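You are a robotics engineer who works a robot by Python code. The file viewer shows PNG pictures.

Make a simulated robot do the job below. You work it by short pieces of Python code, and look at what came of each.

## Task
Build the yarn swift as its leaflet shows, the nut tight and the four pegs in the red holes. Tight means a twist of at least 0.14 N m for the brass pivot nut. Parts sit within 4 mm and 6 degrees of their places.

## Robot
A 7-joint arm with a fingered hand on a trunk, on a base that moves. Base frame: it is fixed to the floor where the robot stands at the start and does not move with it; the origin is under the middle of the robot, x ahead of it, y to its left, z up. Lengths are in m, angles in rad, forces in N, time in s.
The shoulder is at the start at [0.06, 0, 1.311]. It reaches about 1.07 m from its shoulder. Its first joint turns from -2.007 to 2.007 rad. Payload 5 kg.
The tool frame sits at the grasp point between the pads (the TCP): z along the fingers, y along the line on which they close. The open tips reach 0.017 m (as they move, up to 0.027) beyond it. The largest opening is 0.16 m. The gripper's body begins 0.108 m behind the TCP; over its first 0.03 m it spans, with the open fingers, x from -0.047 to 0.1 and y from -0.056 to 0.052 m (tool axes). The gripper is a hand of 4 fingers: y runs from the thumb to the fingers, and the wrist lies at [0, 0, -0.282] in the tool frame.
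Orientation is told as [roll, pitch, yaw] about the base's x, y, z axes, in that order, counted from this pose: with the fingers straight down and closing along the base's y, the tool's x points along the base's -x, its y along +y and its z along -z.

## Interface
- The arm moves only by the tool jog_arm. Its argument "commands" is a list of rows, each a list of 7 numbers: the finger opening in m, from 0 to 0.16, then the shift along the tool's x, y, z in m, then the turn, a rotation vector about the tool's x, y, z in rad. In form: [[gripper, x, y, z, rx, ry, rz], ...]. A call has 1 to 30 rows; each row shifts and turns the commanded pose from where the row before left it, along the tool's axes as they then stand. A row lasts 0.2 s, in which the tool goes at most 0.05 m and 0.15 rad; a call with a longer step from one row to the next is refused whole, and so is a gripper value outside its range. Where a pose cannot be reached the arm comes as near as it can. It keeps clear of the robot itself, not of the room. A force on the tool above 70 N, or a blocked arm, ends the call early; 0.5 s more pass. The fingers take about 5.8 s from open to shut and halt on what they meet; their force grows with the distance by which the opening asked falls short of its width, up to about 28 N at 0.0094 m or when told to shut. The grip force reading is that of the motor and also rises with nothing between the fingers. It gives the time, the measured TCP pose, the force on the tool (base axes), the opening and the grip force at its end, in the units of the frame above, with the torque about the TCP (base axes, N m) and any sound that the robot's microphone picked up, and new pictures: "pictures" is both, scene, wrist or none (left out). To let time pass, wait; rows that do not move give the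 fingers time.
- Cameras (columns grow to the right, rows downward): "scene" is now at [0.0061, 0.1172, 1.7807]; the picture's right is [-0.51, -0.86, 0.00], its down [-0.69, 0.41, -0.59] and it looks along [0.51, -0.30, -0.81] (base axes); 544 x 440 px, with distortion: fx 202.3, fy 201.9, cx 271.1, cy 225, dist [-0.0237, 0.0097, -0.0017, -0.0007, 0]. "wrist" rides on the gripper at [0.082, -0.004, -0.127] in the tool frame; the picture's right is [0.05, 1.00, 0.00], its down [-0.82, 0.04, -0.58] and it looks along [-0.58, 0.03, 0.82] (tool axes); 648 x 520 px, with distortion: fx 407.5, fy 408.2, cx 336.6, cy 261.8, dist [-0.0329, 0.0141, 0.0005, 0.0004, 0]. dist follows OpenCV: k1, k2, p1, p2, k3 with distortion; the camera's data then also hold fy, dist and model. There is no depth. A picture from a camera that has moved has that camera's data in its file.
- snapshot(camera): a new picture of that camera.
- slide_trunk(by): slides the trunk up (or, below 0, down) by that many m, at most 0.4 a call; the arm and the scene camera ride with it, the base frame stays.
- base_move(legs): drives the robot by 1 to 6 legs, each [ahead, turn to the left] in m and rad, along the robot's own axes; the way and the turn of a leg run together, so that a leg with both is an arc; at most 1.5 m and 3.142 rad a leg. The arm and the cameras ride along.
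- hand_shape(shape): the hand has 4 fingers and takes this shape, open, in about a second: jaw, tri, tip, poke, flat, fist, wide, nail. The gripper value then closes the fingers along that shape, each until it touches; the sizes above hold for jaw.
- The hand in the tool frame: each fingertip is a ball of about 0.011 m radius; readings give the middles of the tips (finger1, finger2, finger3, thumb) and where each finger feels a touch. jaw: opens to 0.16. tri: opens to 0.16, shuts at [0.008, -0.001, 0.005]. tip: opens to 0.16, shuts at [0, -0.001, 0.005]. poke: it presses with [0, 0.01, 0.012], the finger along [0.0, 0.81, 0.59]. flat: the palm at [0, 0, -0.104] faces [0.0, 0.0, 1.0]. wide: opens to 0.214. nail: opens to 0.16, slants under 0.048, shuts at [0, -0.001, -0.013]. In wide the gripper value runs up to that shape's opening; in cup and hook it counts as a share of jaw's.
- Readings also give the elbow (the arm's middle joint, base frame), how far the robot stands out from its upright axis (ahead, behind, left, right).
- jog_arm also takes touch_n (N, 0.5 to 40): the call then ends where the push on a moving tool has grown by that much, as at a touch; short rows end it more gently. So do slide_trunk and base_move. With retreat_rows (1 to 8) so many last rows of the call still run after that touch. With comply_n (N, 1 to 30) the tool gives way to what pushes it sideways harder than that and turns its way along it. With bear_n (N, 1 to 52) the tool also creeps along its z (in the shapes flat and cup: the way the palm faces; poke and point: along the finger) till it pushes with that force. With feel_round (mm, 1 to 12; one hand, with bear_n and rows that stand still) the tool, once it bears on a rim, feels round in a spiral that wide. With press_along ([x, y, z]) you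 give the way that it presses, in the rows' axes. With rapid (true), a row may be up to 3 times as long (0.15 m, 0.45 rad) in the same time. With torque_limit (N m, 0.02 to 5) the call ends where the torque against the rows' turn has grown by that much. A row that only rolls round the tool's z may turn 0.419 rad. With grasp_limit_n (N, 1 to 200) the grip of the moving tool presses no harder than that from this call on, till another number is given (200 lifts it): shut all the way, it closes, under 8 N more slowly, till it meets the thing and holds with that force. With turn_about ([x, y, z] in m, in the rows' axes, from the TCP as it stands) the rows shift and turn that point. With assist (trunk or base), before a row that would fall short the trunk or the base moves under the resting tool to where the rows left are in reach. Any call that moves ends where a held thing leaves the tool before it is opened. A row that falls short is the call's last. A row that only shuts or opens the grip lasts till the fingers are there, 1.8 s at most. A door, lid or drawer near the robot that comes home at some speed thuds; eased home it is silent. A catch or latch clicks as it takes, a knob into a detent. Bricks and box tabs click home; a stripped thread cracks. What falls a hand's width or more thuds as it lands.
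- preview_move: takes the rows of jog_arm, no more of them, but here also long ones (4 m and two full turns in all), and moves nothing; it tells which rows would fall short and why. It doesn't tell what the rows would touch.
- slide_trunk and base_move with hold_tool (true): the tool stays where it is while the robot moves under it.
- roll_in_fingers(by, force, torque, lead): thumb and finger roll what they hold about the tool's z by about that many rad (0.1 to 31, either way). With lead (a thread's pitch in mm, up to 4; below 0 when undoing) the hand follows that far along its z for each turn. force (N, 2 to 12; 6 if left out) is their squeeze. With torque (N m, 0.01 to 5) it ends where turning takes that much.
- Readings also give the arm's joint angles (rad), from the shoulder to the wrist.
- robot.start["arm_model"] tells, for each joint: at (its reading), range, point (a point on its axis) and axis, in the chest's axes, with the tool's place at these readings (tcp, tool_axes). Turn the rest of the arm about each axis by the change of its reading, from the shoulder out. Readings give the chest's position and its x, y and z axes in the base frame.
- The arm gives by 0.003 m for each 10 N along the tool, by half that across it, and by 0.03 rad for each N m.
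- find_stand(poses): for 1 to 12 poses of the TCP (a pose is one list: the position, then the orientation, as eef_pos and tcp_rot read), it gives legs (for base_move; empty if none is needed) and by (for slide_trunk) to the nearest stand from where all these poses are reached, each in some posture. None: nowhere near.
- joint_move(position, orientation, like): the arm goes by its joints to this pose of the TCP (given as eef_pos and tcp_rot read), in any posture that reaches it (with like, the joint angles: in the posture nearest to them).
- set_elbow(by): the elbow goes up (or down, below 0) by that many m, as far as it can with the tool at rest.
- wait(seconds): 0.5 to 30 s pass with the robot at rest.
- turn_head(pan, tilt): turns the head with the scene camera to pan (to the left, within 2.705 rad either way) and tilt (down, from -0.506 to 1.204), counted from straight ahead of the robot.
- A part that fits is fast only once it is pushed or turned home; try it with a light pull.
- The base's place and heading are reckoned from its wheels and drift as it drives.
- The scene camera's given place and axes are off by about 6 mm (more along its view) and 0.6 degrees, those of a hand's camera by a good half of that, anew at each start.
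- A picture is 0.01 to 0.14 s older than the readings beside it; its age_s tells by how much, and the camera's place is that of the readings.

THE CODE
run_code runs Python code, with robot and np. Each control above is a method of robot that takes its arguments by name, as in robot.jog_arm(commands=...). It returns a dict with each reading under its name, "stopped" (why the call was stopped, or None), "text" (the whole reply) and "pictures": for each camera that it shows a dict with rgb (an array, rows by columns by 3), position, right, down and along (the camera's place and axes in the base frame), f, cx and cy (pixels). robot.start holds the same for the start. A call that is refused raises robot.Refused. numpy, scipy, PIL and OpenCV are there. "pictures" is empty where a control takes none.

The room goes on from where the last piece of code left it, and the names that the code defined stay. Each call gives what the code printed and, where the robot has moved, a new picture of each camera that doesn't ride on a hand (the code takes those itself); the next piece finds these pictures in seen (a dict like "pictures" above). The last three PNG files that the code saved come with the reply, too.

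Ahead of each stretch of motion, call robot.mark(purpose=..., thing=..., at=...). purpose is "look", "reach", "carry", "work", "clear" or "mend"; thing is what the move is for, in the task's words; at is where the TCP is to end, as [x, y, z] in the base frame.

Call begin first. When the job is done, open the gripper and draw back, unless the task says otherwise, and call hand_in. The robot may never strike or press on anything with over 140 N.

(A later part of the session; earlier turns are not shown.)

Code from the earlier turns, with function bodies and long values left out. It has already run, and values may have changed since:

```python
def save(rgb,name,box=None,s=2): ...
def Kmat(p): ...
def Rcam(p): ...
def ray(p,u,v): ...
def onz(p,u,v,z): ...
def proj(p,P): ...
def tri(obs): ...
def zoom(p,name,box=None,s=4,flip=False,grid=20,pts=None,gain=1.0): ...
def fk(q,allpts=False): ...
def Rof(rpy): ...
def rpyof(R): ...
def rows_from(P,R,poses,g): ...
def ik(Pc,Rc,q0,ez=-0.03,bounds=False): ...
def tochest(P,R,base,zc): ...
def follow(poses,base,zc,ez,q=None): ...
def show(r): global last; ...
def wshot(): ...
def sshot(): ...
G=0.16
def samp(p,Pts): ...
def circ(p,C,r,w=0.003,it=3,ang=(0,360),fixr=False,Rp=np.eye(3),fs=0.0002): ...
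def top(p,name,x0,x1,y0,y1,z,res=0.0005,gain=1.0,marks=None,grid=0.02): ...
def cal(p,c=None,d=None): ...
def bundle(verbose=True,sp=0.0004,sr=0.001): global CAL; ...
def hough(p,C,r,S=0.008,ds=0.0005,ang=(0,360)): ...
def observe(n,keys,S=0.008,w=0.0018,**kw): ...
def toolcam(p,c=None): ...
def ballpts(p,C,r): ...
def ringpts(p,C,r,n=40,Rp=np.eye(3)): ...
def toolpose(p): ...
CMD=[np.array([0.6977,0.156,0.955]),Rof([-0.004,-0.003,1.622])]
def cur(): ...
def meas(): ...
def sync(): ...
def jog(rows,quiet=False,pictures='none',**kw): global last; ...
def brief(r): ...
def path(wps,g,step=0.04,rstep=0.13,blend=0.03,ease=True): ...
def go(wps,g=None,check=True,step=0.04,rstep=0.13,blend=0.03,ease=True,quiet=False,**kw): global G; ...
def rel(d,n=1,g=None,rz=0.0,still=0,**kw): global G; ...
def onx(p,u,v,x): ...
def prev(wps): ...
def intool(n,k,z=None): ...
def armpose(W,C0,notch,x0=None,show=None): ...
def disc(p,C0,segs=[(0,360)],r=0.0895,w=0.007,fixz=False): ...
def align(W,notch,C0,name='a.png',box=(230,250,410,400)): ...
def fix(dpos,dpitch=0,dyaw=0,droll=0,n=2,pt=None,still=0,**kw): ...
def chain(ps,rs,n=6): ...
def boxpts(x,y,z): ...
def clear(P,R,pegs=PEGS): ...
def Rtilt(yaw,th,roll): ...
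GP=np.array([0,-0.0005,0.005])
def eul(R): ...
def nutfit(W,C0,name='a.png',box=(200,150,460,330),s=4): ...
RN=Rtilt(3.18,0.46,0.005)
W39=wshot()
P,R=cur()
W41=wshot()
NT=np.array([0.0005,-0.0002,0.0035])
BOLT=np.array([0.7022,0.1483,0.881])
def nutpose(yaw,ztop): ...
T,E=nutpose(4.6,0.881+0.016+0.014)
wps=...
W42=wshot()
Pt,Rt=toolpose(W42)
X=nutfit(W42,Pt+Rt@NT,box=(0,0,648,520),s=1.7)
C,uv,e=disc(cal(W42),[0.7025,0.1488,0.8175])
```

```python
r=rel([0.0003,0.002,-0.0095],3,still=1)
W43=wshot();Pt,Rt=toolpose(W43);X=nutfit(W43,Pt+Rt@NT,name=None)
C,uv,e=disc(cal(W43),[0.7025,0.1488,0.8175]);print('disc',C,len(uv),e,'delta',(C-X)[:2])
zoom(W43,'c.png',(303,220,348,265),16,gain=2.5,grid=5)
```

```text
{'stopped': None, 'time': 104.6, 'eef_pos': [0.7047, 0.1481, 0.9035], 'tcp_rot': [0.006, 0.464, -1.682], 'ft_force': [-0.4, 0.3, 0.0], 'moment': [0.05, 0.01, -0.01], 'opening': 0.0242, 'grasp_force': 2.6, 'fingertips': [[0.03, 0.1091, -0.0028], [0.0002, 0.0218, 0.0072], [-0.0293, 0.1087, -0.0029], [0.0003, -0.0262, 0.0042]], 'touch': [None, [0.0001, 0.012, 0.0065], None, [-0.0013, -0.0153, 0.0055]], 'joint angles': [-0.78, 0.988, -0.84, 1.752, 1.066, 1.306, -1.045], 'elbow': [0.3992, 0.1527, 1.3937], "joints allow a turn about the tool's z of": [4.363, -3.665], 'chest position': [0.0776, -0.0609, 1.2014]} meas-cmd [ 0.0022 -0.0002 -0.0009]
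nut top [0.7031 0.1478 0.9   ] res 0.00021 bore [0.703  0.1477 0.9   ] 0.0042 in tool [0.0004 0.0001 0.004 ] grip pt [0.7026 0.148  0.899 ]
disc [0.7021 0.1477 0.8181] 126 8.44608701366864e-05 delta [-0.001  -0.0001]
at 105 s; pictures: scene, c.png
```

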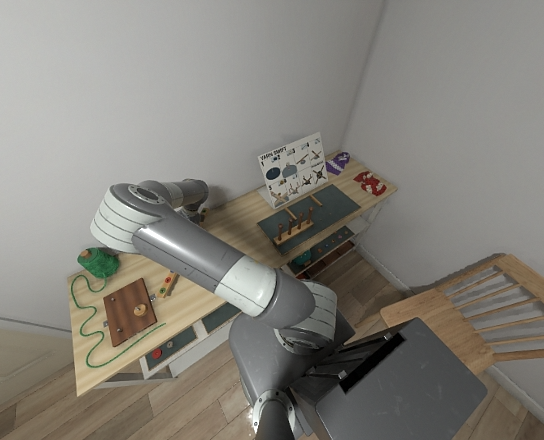

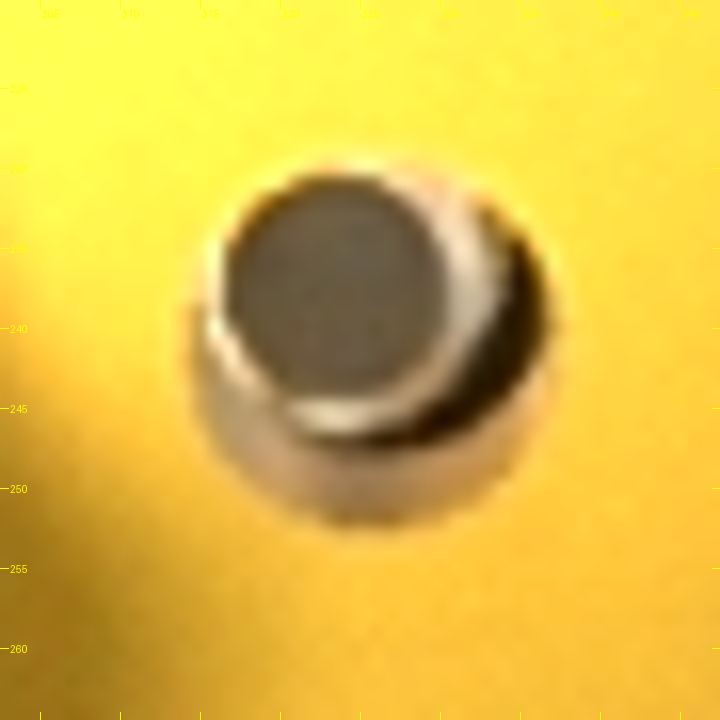

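```python
P,R=cur()
r=jog(rows_from(P,R,[(P+[-0.0009,0,-z],R) for z in (0.0005,0.0015,0.003,0.0045,0.006,0.0075,0.009)],G),touch_n=2)
W44=wshot();Pt,Rt=toolpose(W44);X=nutfit(W44,Pt+Rt@NT)
C,uv,e=disc(cal(W44),[0.7025,0.1488,0.8175]);print('disc',C,len(uv),e,'delta',(C-X)[:2])
zoom(W44,'c.png',(303,220,348,265),16,gain=2.5,grid=5)
```

```text
{'stopped': None, 'time': 106.5, 'eef_pos': [0.7026, 0.1457, 0.8951], 'tcp_rot': [0.006, 0.464, -1.682], 'ft_force': [-0.3, 0.2, -0.5], 'moment': [0.0, 0.02, 0.04], 'opening': 0.0242, 'grasp_force': 3.2, 'fingertips': [[0.03, 0.1091, -0.0028], [0.0002, 0.0218, 0.0072], [-0.0293, 0.1087, -0.0029], [0.0003, -0.0262, 0.0042]], 'touch': [None, [-0.0001, 0.0131, 0.0074], None, [-0.0004, -0.0151, 0.0059]], 'joint angles': [-0.773, 1.0, -0.827, 1.752, 1.084, 1.295, -1.056], 'elbow': [0.4027, 0.1495, 1.3862], "joints allow a turn about the tool's z of": [4.363, -3.665], 'chest position': [0.0775, -0.061, 1.2014]} meas-cmd [ 0.001  -0.0026 -0.0003]
nut top [0.7028 0.1479 0.8897] res 0.00021 bore [0.7027 0.1479 0.8897] 0.0043 in tool [0.0001 0.0001 0.0045] grip pt [0.7023 0.1481 0.8892]
disc [0.7025 0.1489 0.817 ] 124 0.00010092376789107294 delta [-0.0003  0.001 ]
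at 107 s; pictures: scene, a.png, c.png
```

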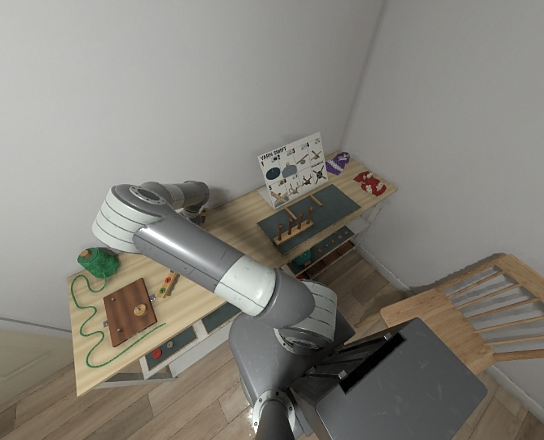

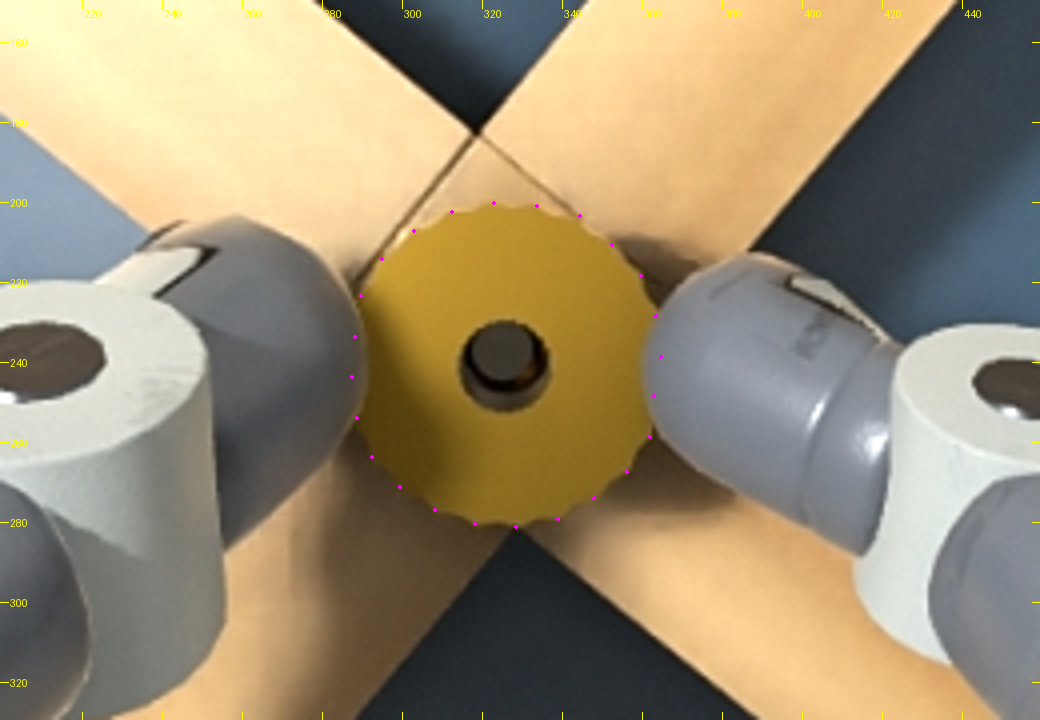

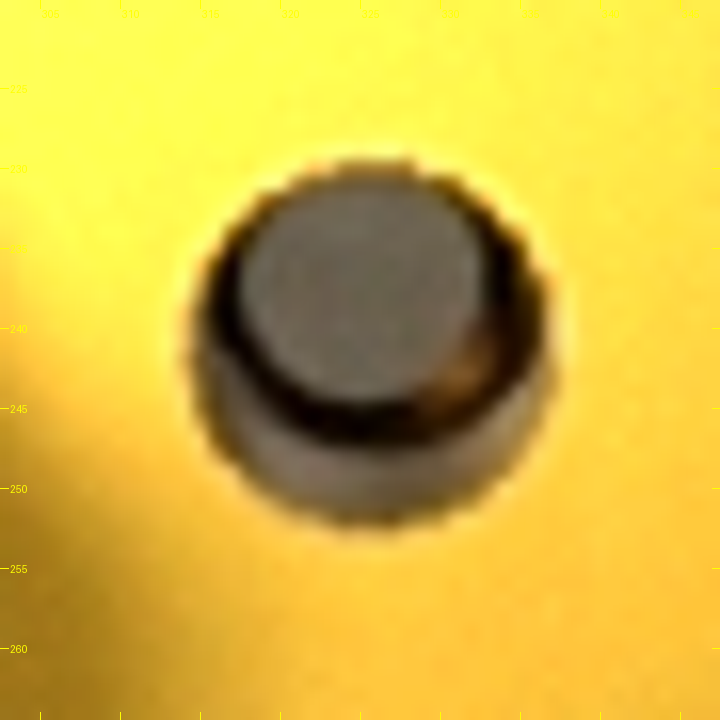

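```python
P,R=cur()
r=jog(rows_from(P,R,[(P+[-0.0002,0.0005,-z],R) for z in (0.001,0.002,0.003,0.004,0.005,0.006)],G),touch_n=2)
W45=wshot();Pt,Rt=toolpose(W45);X=nutfit(W45,Pt+Rt@NT)
C,uv,e=disc(cal(W45),[0.7025,0.1488,0.8175]);print('disc',C,len(uv),e,'delta',(C-X))
zoom(W45,'c.png',(303,220,348,265),16,gain=2.5,grid=5)
```

```text
{'stopped': None, 'time': 108.0, 'eef_pos': [0.7042, 0.1472, 0.8887], 'tcp_rot': [0.006, 0.464, -1.682], 'ft_force': [0.6, 0.0, -0.6], 'moment': [0.02, 0.01, 0.04], 'opening': 0.0243, 'grasp_force': 3.5, 'fingertips': [[0.03, 0.1091, -0.0028], [0.0002, 0.0218, 0.0072], [-0.0293, 0.1087, -0.0029], [0.0003, -0.0262, 0.0042]], 'touch': [None, [0.0003, 0.0137, 0.0067], None, [-0.0007, -0.0147, 0.0054]], 'joint angles': [-0.77, 1.009, -0.82, 1.751, 1.094, 1.288, -1.059], 'elbow': [0.4057, 0.1503, 1.3852], "joints allow a turn about the tool's z of": [4.363, -3.665], 'chest position': [0.0775, -0.061, 1.2014]} meas-cmd [ 0.0028 -0.0016 -0.0007]
nut top [0.703  0.1471 0.8862] res 0.0002 bore [0.703  0.1471 0.8862] 0.0043 in tool [0.0001 0.0002 0.004 ] grip pt [0.7024 0.1475 0.8853]
disc [0.7031 0.1473 0.8188] 121 8.382124885381037e-05 delta [ 0.      0.0002 -0.0674]
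at 108 s; pictures: scene, a.png, c.png
```

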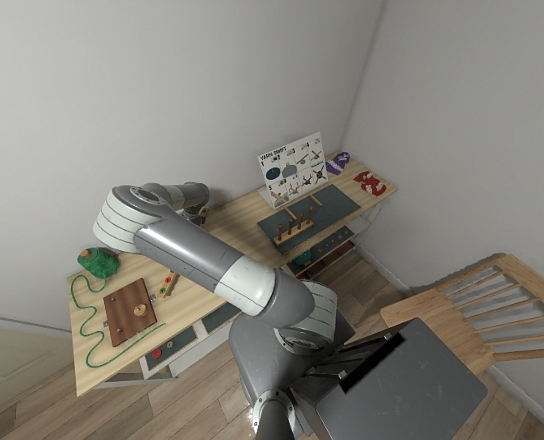

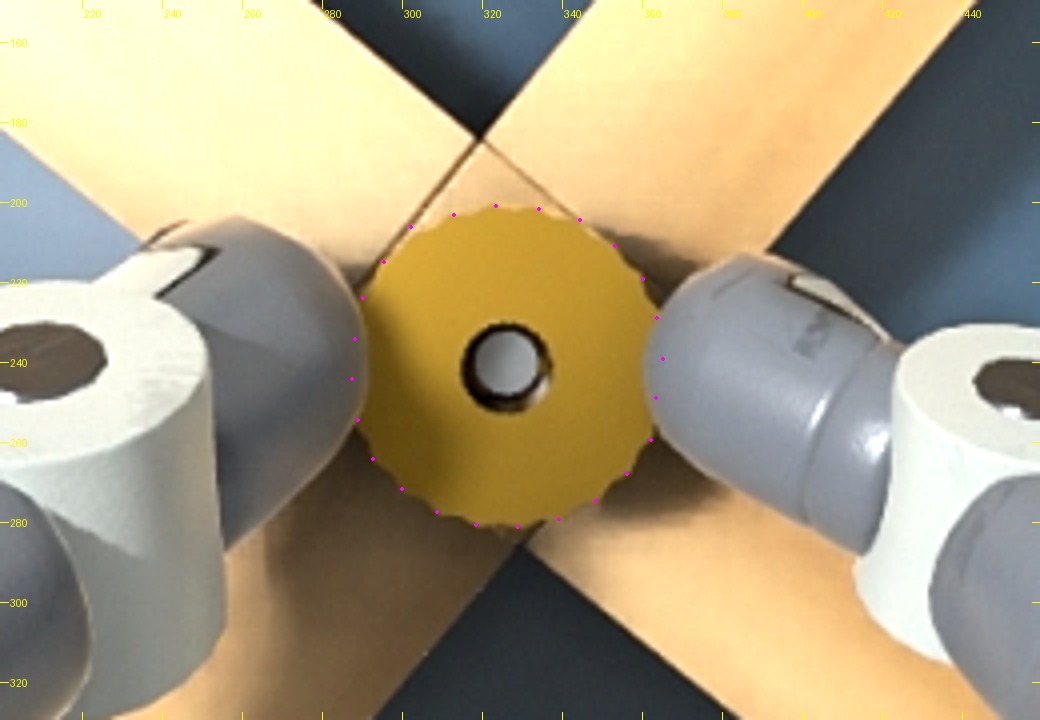

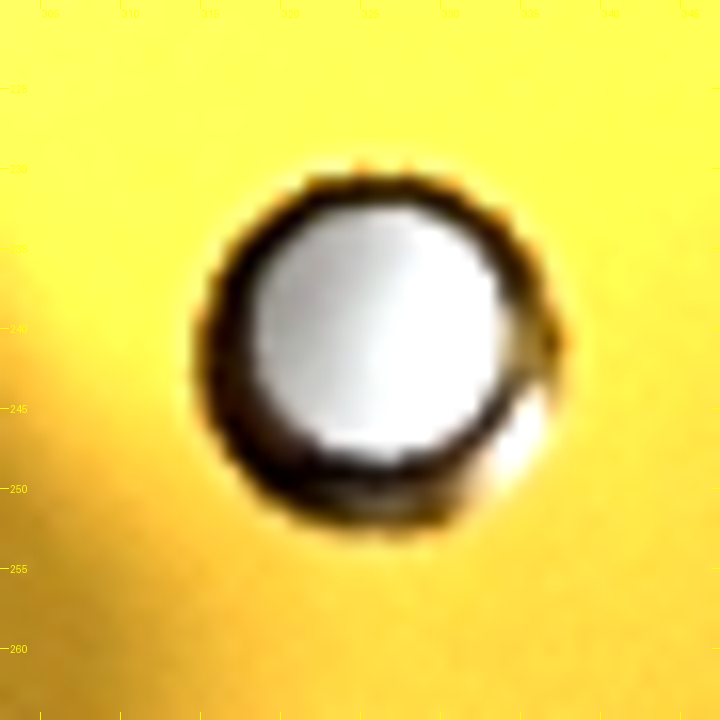

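```python
P,R=cur()
r=jog(rows_from(P,R,[(P+[0,0,-z],R) for z in (0.001,0.002,0.003)],G)+[[G,0,0,0,0,0,0]]*2,touch_n=2)
W46=wshot();Pt,Rt=toolpose(W46);X=nutfit(W46,Pt+Rt@NT)
C,uv,e=disc(cal(W46),[0.7025,0.1488,0.8175]);print('disc',C,len(uv),e,'delta',(C-X))
```

```text
{'stopped': "stopped in row 3: the force on the tool changed by as much as was asked; the commanded pose now lies on the row's line, as far along as the tool got", 'time': 109.1, 'eef_pos': [0.7042, 0.1473, 0.8883], 'tcp_rot': [0.006, 0.464, -1.682], 'ft_force': [-0.5, 0.9, 0.8], 'moment': [0.01, -0.01, 0.0], 'opening': 0.0241, 'grasp_force': 2.5, 'fingertips': [[0.03, 0.1091, -0.0028], [0.0002, 0.0218, 0.0072], [-0.0293, 0.1087, -0.0029], [0.0003, -0.0262, 0.0042]], 'touch': [None, [-0.0005, 0.0137, 0.0071], None, [-0.0012, -0.0151, 0.0059]], 'joint angles': [-0.77, 1.009, -0.819, 1.751, 1.094, 1.288, -1.059], 'elbow': [0.4048, 0.1509, 1.3862], "joints allow a turn about the tool's z of": [4.363, -3.665], 'chest position': [0.0774, -0.061, 1.2014]} meas-cmd [0. 0. 0.]
nut top [0.7031 0.1472 0.886 ] res 0.00024 bore [0.7031 0.1472 0.886 ] 0.0043 in tool [0.0002 0.0002 0.0038] grip pt [0.7024 0.1476 0.8849]
disc [0.7031 0.1473 0.8189] 124 7.966641726447204e-05 delta [ 0.      0.0002 -0.0671]
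at 109 s; pictures: scene, a.png
```

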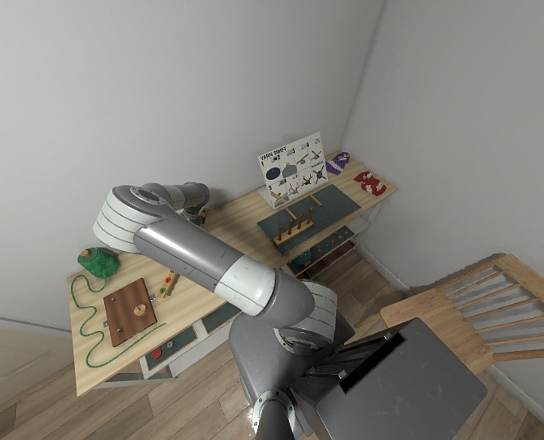

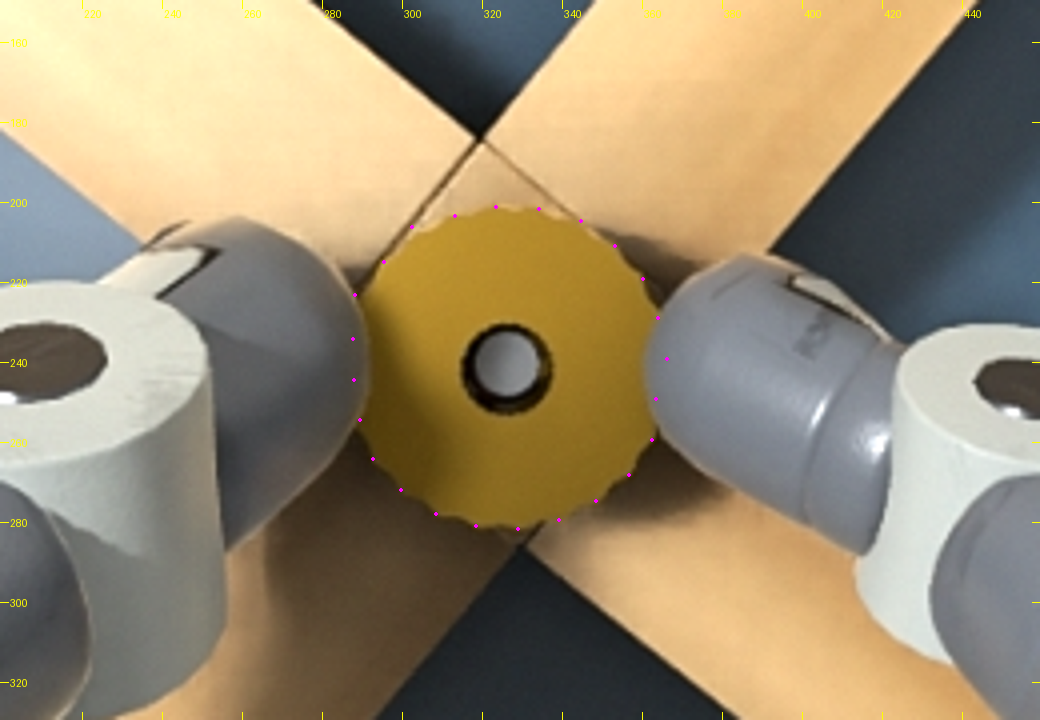

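```python
robot.mark(purpose='work',thing='brass pivot nut',at=[0.7022,0.1483,0.885])
r=rel([0,0,0],1,g=0.038,quiet=True)
P,R=cur();g0=P+R@GP
YN=4.74;g1=np.array([0.7022,0.1481,0.8808])
poses=[]
for t in (0.15,0.38,0.62,0.85,1):
    Rr=Rtilt(4.6+(YN-4.6)*t,0.46*(1-t),0.005*(1-t));poses.append((g0+(g1-g0)*t*t-Rr@GP,Rr))
r=jog(rows_from(P,R,poses,G))
W47=wshot();X=nutfit(W47,[0.7025,0.148,0.885],box=(180,130,480,350),s=3.6)
C,uv,e=disc(cal(W47),[0.7025,0.1488,0.8175]);print('disc',C,len(uv),e,'delta',(C-X))
```

```text
{'stopped': None, 'time': 112.0, 'eef_pos': [0.7023, 0.1477, 0.8861], 'tcp_rot': [-0.002, -0.001, -1.543], 'ft_force': [0.2, -0.6, 0.6], 'moment': [-0.02, 0.0, -0.03], 'opening': 0.0366, 'grasp_force': 0.1, 'fingertips': [[0.0301, 0.1244, -0.0154], [0.0001, 0.0304, 0.0074], [-0.0298, 0.1238, -0.0149], [0.0003, -0.0309, 0.0039]], 'joint angles': [-1.026, 1.148, -1.019, 1.587, 0.744, 1.253, -0.698], 'elbow': [0.3548, 0.2289, 1.3413], "joints allow a turn about the tool's z of": [4.014, -3.491], 'chest position': [0.0775, -0.0612, 1.2017]} meas-cmd [-0.0004 -0.0004  0.0003]
nut top [0.7031 0.1488 0.8866] res 0.00015 bore [0.7031 0.1488 0.8866] 0.0043 in tool [ 0.0033  0.0019 -0.    ] grip pt [0.7008 0.1454 0.8815]
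disc [0.7031 0.1498 0.8186] 77 7.450936936023722e-05 delta [ 0.      0.0011 -0.0679]
at 112 s; pictures: scene, a.png
```

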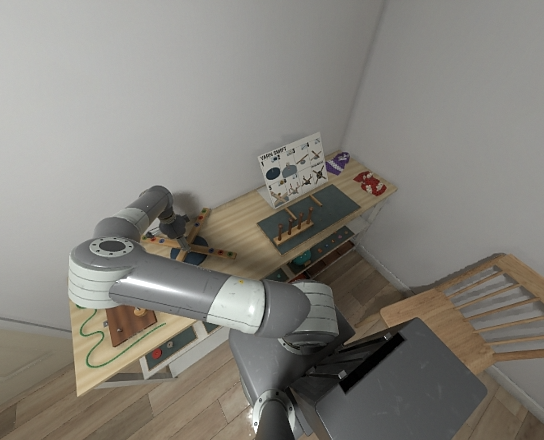

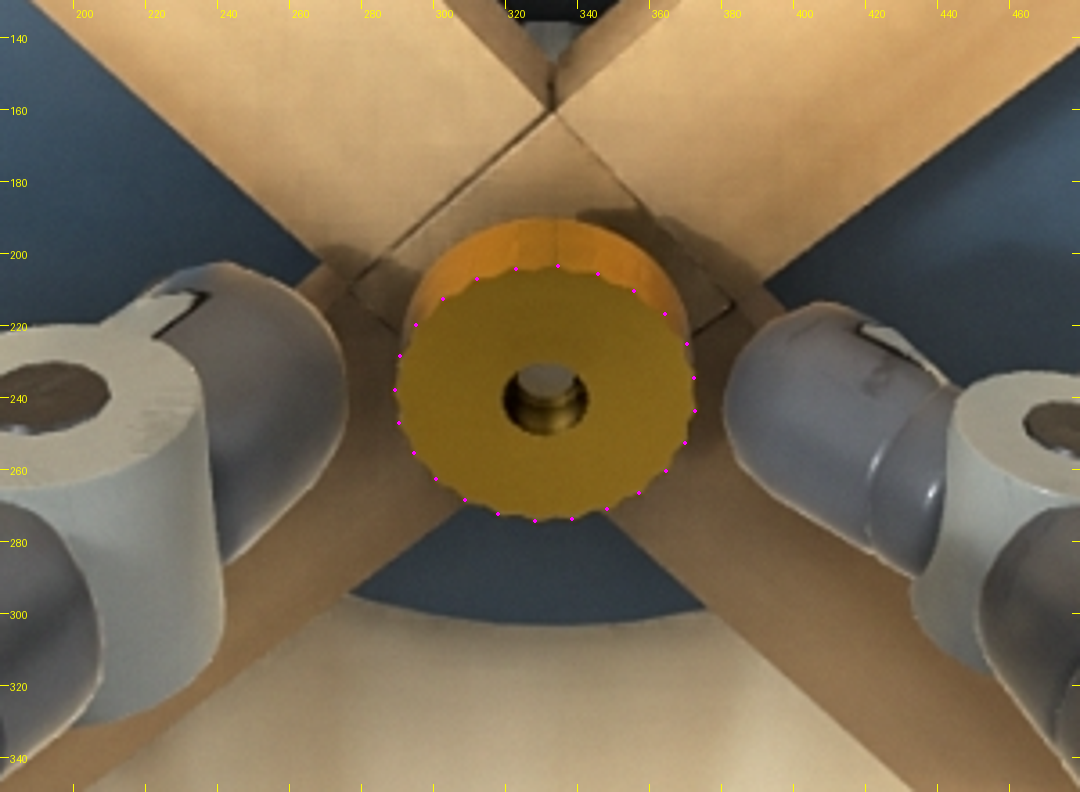

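```python
P,R=cur()
r=rel(R@np.array([0.003,0.0019,0.0005]),1,still=1)
W48=wshot();X=nutfit(W48,[0.7025,0.148,0.885],box=(180,130,480,350),s=3.6)
C,uv,e=disc(cal(W48),[0.7025,0.1488,0.8175]);print('disc',C,len(uv),e,'delta',(C-X))
```

```text
{'stopped': None, 'time': 112.4, 'eef_pos': [0.7025, 0.1519, 0.8838], 'tcp_rot': [-0.002, -0.001, -1.543], 'ft_force': [1.1, 0.5, 0.3], 'moment': [-0.02, 0.0, -0.01], 'opening': 0.0366, 'grasp_force': 0.0, 'fingertips': [[0.0301, 0.1244, -0.0154], [0.0001, 0.0304, 0.0074], [-0.0298, 0.1238, -0.0149], [0.0003, -0.0309, 0.0039]], 'joint angles': [-1.028, 1.152, -1.016, 1.578, 0.744, 1.255, -0.691], 'elbow': [0.3567, 0.2288, 1.3406], "joints allow a turn about the tool's z of": [4.014, -3.491], 'chest position': [0.0776, -0.0608, 1.2017]} meas-cmd [-0.002   0.0007 -0.0015]
nut top [0.7026 0.1494 0.8859] res 0.00017 bore [0.7027 0.1494 0.8859] 0.0043 in tool [-0.0009  0.0008 -0.0015] grip pt [0.7013 0.1502 0.8794]
disc [0.7026 0.1505 0.818 ] 76 6.847429235423697e-05 delta [-0.0001  0.0011 -0.0679]
at 112 s; pictures: scene, a.png
```

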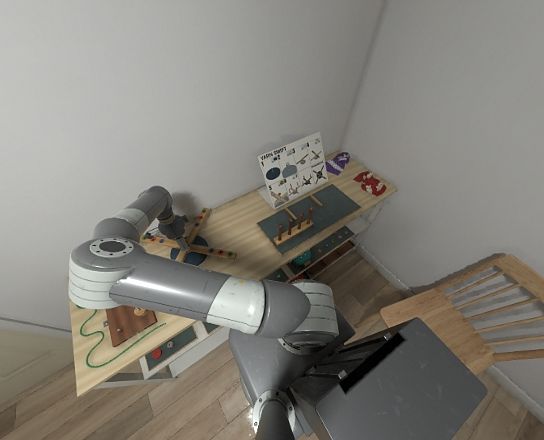

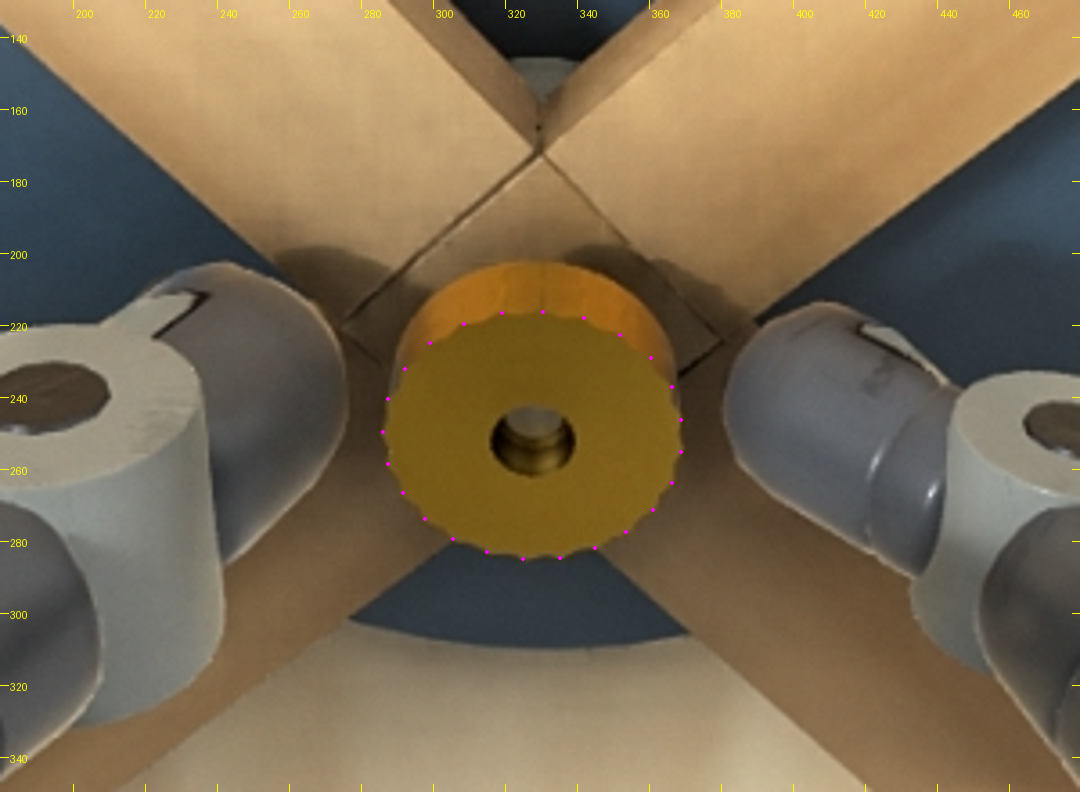

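```python
r=robot.roll_in_fingers(by=6.3,force=6,torque=0.19,lead=1.25);last=r;print(r['text'])
W49=wshot();X=nutfit(W49,[0.7025,0.148,0.884],box=(180,130,480,350),s=3.6)
C,uv,e=disc(cal(W49),[0.7025,0.1488,0.8175]);print('disc',C,len(uv),e,'delta',(C-X))
```

```text
time: 129.7
eef_pos: [0.7032, 0.1492, 0.8818]
tcp_rot: [-0.001, 0.002, 1.577]
ft_force: [-1.0, -0.6, -0.5]
mean force: [0.17, -0.22, -0.1]
moment: [0.0, -0.01, 0.02]
opening: 0.0358
grasp_force: 0.1
shape: tip
fingertips: [[0.0299, 0.1206, -0.0126], [-0.0004, 0.0281, 0.0063], [-0.0303, 0.1219, -0.0121], [0.0, -0.0302, 0.0036]]
joint angles: [-1.119, 1.335, -1.241, 1.583, 0.895, 1.478, 2.313]
elbow: [0.34, 0.261, 1.2778]
trunk travel left (down, up): [-0.811, 0.179]
robot x, y, heading: [0.0803, -0.0639, -0.012]
stands out: [0.705, 0.302, 0.407, 0.345]
chest position: [0.0775, -0.0609, 1.2015]
chest axes: [[0.9999, -0.0124, -0.0001], [0.0124, 0.9999, -0.0002], [0.0001, 0.0002, 1.0]]
head pan, tilt: [-0.536, 0.937]
fingers rolled: 6.301
strokes: 3
nut top [0.702  0.148  0.8852] res 9e-05 bore [0.7021 0.1479 0.8852] 0.0043 in tool [ 0.001   0.0003 -0.0019] grip pt [0.7028 0.1489 0.8783]
disc [0.7022 0.1469 0.8189] 76 7.735760034899286e-05 delta [ 0.0001 -0.001  -0.0663]
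at 130 s; pictures: scene, a.png
```

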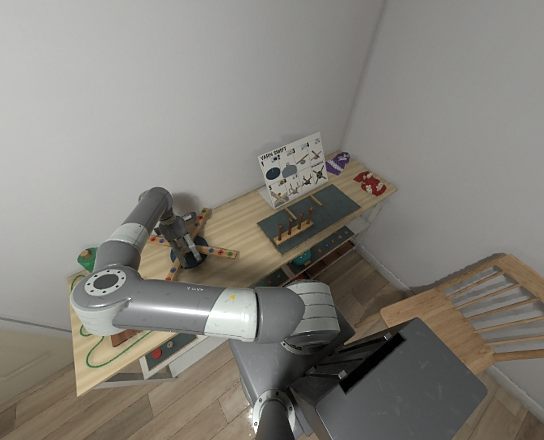

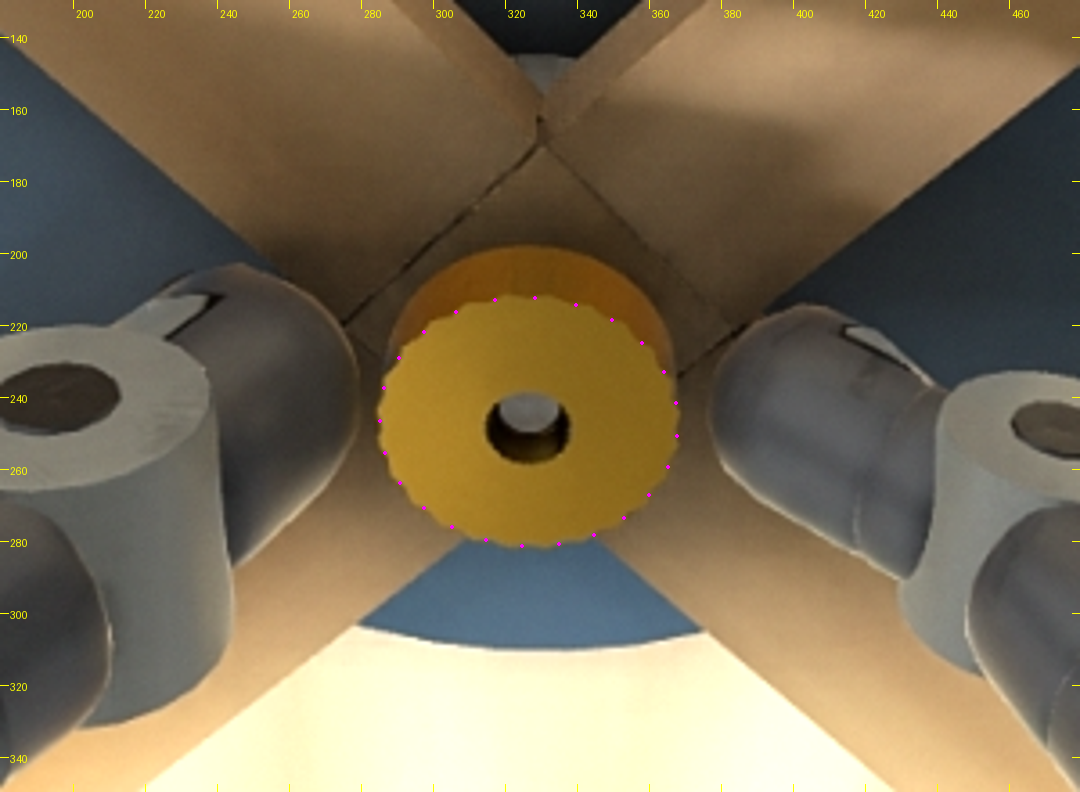

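```python
def crossang(W,C,a0=0.815,verbose=False):
    p=cal(W);out=[]
    for k in range(4):
        for s in (0.125,0.17):
            a=a0+k*np.pi/2;Q=np.r_[C[:2],C[2]+0.047]+s*np.array([np.cos(a),np.sin(a),0]);uv=ringpts(p,Q,0.014)
            if uv[:,0].min()<0 or uv[:,0].max()>647 or uv[:,1].min()<0 or uv[:,1].max()>519: continue
            c=circ(p,hough(p,Q,0.0123,0.012,0.0008),0.0123,0.0018)
            if c['res']<0.00015 and abs(c['r']-0.0123)<0.0006:
                d=c['C']-C;out.append((k,s,round(float(np.hypot(*d[:2])),4),round(float((np.arctan2(d[1],d[0])-k*np.pi/2)%(2*np.pi)),4)))
    return out
print(crossang(W49,C));zoom(W49,'b.png',None,1.3,flip=True)
sync();CMD[1]=Rof([0,0,1.577]);G=0.0358
r=rel([0,0,0.002],1,still=1)
W50=wshot();X=nutfit(W50,[0.7025,0.148,0.884],name=None)
C,uv,e=disc(cal(W50),[0.7025,0.1488,0.8175]);print('disc',C,'arms top in tool z',toolpose(W50)[0][2]-C[2]-0.047)
```

```text
[(0, 0.125, 0.1263, 0.8217)]
{'stopped': None, 'time': 130.3, 'eef_pos': [0.7008, 0.1495, 0.8837], 'tcp_rot': [-0.001, 0.002, 1.577], 'ft_force': [0.1, 0.3, -0.3], 'moment': [-0.03, -0.02, 0.01], 'opening': 0.0359, 'grasp_force': 0.2, 'fingertips': [[0.0302, 0.1242, -0.015], [-0.0004, 0.0281, 0.0063], [-0.0303, 0.1219, -0.0121], [0.0, -0.0302, 0.0036]], 'joint angles': [-1.121, 1.332, -1.243, 1.583, 0.892, 1.482, 2.313], 'elbow': [0.341, 0.2562, 1.2835], "joints allow a turn about the tool's z of": [0.873, -6.283], 'chest position': [0.0774, -0.061, 1.2015]} meas-cmd [-0.0024  0.0003 -0.0001]
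nut top [0.7026 0.1486 0.8839] res 0.00011 bore [0.7026 0.1486 0.8839] 0.0043 in tool [0.0012 0.0003 0.0004] grip pt [0.7035 0.1498 0.8793]
disc [0.7026 0.1473 0.8176] arms top in tool z 0.019759803270281193
at 130 s; pictures: scene, b.png
```

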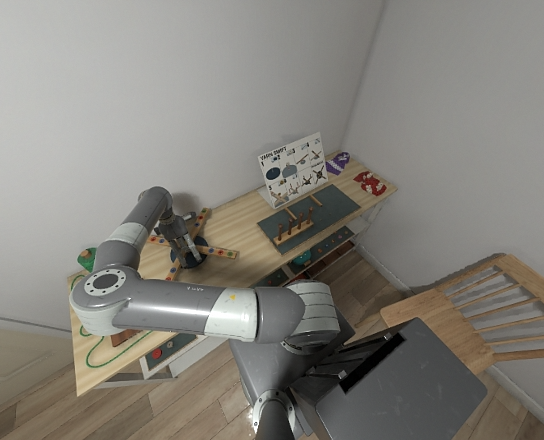

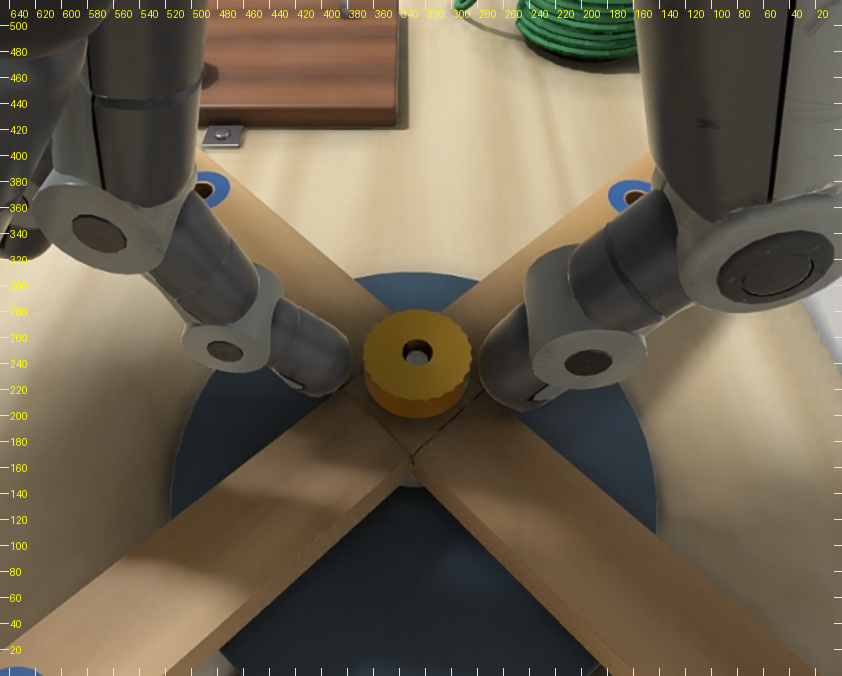

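```python
r=robot.roll_in_fingers(by=7.0,force=7,torque=0.19,lead=1.25);last=r;print(r['text'])
W51=wshot();X=nutfit(W51,[0.7025,0.148,0.883],box=(180,130,480,350),s=3.6)
C,uv,e=disc(cal(W51),[0.7025,0.1488,0.8175]);print('disc',C,len(uv),e,'delta',(C-X),'arms top in tool z',toolpose(W51)[0][2]-C[2]-0.047)
print(crossang(W51,C));zoom(W51,'b.png',None,1.3,flip=True)
```

```text
time: 161.7
eef_pos: [0.7023, 0.1503, 0.8832]
tcp_rot: [0.007, 0.005, -2.292]
ft_force: [-0.3, -0.2, -0.2]
mean force: [0.16, -0.14, -0.38]
moment: [0.03, 0.03, -0.03]
opening: 0.0356
grasp_force: 0.1
shape: tip
fingertips: [[0.0302, 0.1209, -0.0118], [0.0, 0.0277, 0.0071], [-0.0297, 0.1174, -0.0088], [0.0001, -0.0308, 0.0045]]
joint angles: [-0.73, 0.902, -0.504, 1.59, 0.314, 0.922, 0.452]
elbow: [0.3942, 0.1397, 1.4145]
trunk travel left (down, up): [-0.811, 0.179]
robot x, y, heading: [0.0803, -0.0639, -0.012]
stands out: [0.753, 0.302, 0.345, 0.345]
chest position: [0.0775, -0.061, 1.2015]
chest axes: [[0.9999, -0.0124, -0.0001], [0.0124, 0.9999, -0.0002], [0.0001, 0.0002, 1.0]]
head pan, tilt: [-0.536, 0.937]
fingers rolled: 6.999
strokes: 4
nut top [0.7029 0.1503 0.8841] res 0.00013 bore [0.703  0.1502 0.8841] 0.0043 in tool [ 0.0013  0.001  -0.0007] grip pt [0.701  0.1503 0.8784]
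disc [0.7034 0.1508 0.8185] 85 7.551703901009788e-05 delta [ 0.0005  0.0006 -0.0655] arms top in tool z 0.01786484342856591
[(2, 0.125, 0.127, 0.8109), (2, 0.17, 0.1723, 0.8117)]
at 162 s; pictures: scene, a.png, b.png
```

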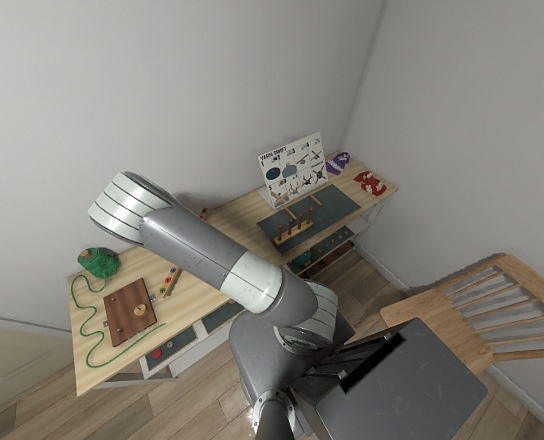

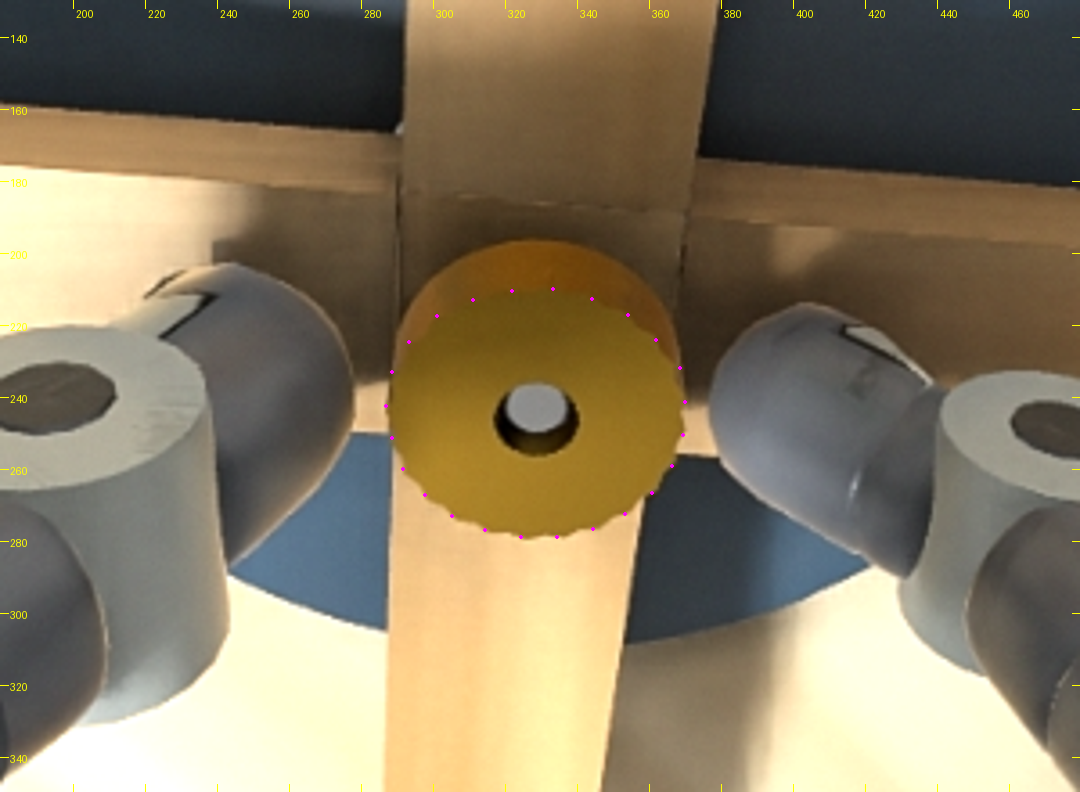

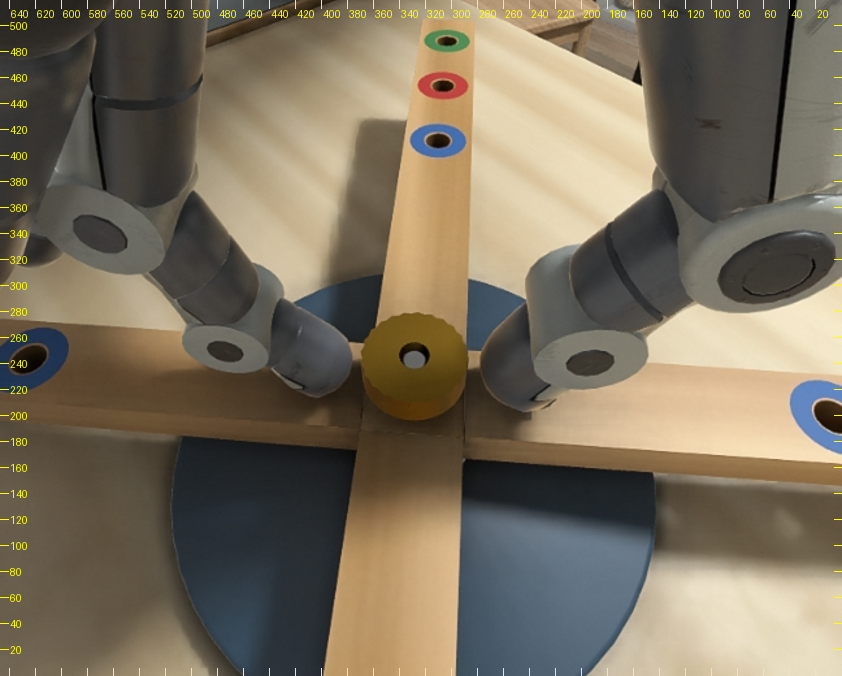

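```python
sync();G=0.0356
r=rel([0,0,0.0012],1,quiet=True)
r=robot.roll_in_fingers(by=6.0,force=7,torque=0.19,lead=1.25);last=r;print(r['text'])
W52=wshot();X=nutfit(W52,[0.7025,0.148,0.882],box=(180,130,480,350),s=3.6)
C,uv,e=disc(cal(W52),[0.7025,0.1488,0.8175]);print('disc',C,len(uv),e,'delta',(C-X),'arms top in tool z',toolpose(W52)[0][2]-C[2]-0.047)
print(crossang(W52,C));zoom(W52,'b.png',None,1.3,flip=True)
```

```text
time: 179.2
eef_pos: [0.7039, 0.15, 0.8813]
tcp_rot: [-0.004, 0.002, 1.13]
ft_force: [-0.9, -0.4, -0.5]
mean force: [0.05, -0.3, 0.0]
moment: [0.01, 0.0, 0.03]
opening: 0.0334
grasp_force: 0.0
shape: tip
fingertips: [[0.0303, 0.1254, -0.0149], [0.0, 0.0277, 0.0071], [-0.0293, 0.1244, -0.0135], [-0.0002, -0.0315, 0.0046]]
joint angles: [-1.04, 1.173, -1.038, 1.58, 0.764, 1.269, 2.904]
elbow: [0.3534, 0.2325, 1.3327]
trunk travel left (down, up): [-0.811, 0.179]
robot x, y, heading: [0.0803, -0.0639, -0.012]
stands out: [0.704, 0.302, 0.38, 0.345]
chest position: [0.0775, -0.0609, 1.2013]
chest axes: [[0.9999, -0.0124, -0.0001], [0.0124, 0.9999, -0.0002], [0.0001, 0.0002, 1.0]]
head pan, tilt: [-0.536, 0.937]
fingers rolled: 6.004
strokes: 3
nut top [0.7022 0.1488 0.8814] res 0.00014 bore [0.7023 0.1491 0.8814] 0.004 in tool [0.0017 0.0006 0.    ] grip pt [0.7039 0.1499 0.8765]
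disc [0.7019 0.1479 0.8176] 94 7.152841459421438e-05 delta [-0.0003 -0.001  -0.0639] arms top in tool z 0.016911944996622227
[(0, 0.125, 0.1265, 0.8207), (0, 0.17, 0.172, 0.819), (1, 0.125, 0.127, 0.8183)]
at 179 s; pictures: scene, a.png, b.png
```

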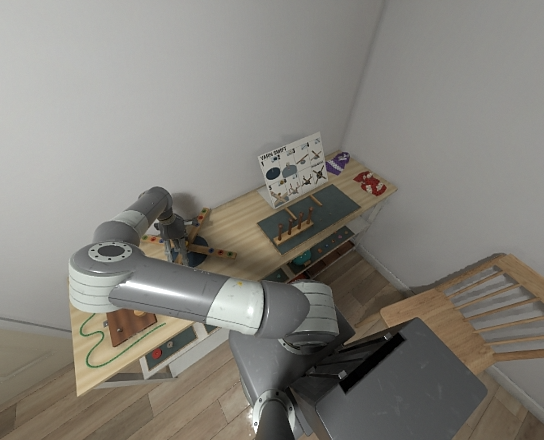

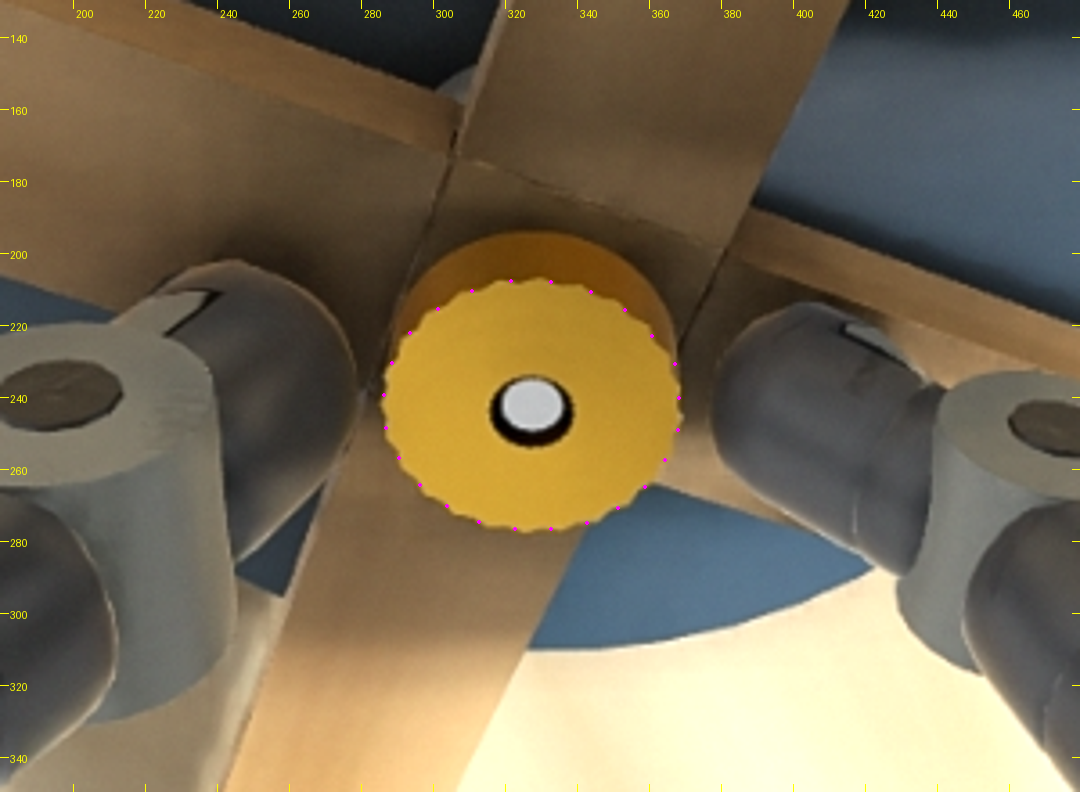

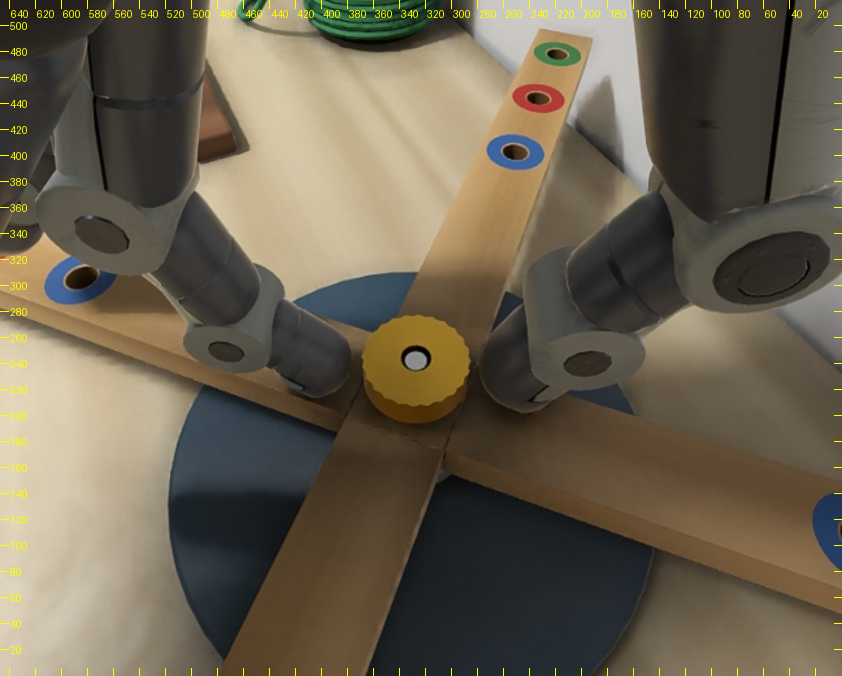

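```python
sync();G=0.0345
P,R=cur()
r=rel(R@np.array([0.001,0.0003,0])+[0,0,0.0015],1,quiet=True)
r=robot.roll_in_fingers(by=6.0,force=8,torque=0.19,lead=1.25);last=r;print(r['text'])
W53=wshot();X=nutfit(W53,[0.7025,0.148,0.881],box=(180,130,480,350),s=3.6)
C,uv,e=disc(cal(W53),[0.7025,0.1488,0.8175]);print('disc',C,len(uv),e,'delta',(C-X),'arms top in tool z',toolpose(W53)[0][2]-C[2]-0.047)
print(crossang(W53,C));zoom(W53,'b.png',None,1.3,flip=True)
```

```text
time: 203.0
eef_pos: [0.7033, 0.15, 0.8813]
tcp_rot: [-0.001, 0.005, 1.403]
ft_force: [-0.7, -0.4, 0.1]
mean force: [0.24, 0.61, 0.12]
moment: [-0.02, -0.02, -0.01]
opening: 0.0309
grasp_force: 0.1
shape: tip
fingertips: [[0.0297, 0.1204, -0.011], [0.0003, 0.0272, 0.0071], [-0.0298, 0.1223, -0.0118], [0.0001, -0.0285, 0.0039]]
joint angles: [-1.002, 1.126, -0.967, 1.574, 0.709, 1.211, 2.683]
elbow: [0.3632, 0.2178, 1.3471]
trunk travel left (down, up): [-0.811, 0.179]
robot x, y, heading: [0.0803, -0.0639, -0.012]
stands out: [0.706, 0.302, 0.368, 0.345]
chest position: [0.0775, -0.0609, 1.2011]
chest axes: [[0.9999, -0.0125, -0.0001], [0.0125, 0.9999, -0.0002], [0.0001, 0.0002, 1.0]]
head pan, tilt: [-0.536, 0.937]
fingers rolled: 6.004
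strokes: 3
nut top [0.7014 0.1482 0.8812] res 0.00013 bore [0.7017 0.1487 0.8812] 0.0036 in tool [0.0013 0.0014 0.0005] grip pt [0.7035 0.1491 0.8767]
disc [0.7012 0.1476 0.8182] 81 8.008770498764417e-05 delta [-0.0002 -0.0006 -0.063 ] arms top in tool z 0.01642856622847237
[(0, 0.125, 0.1264, 0.8269)]
at 203 s; pictures: scene, a.png, b.png
```

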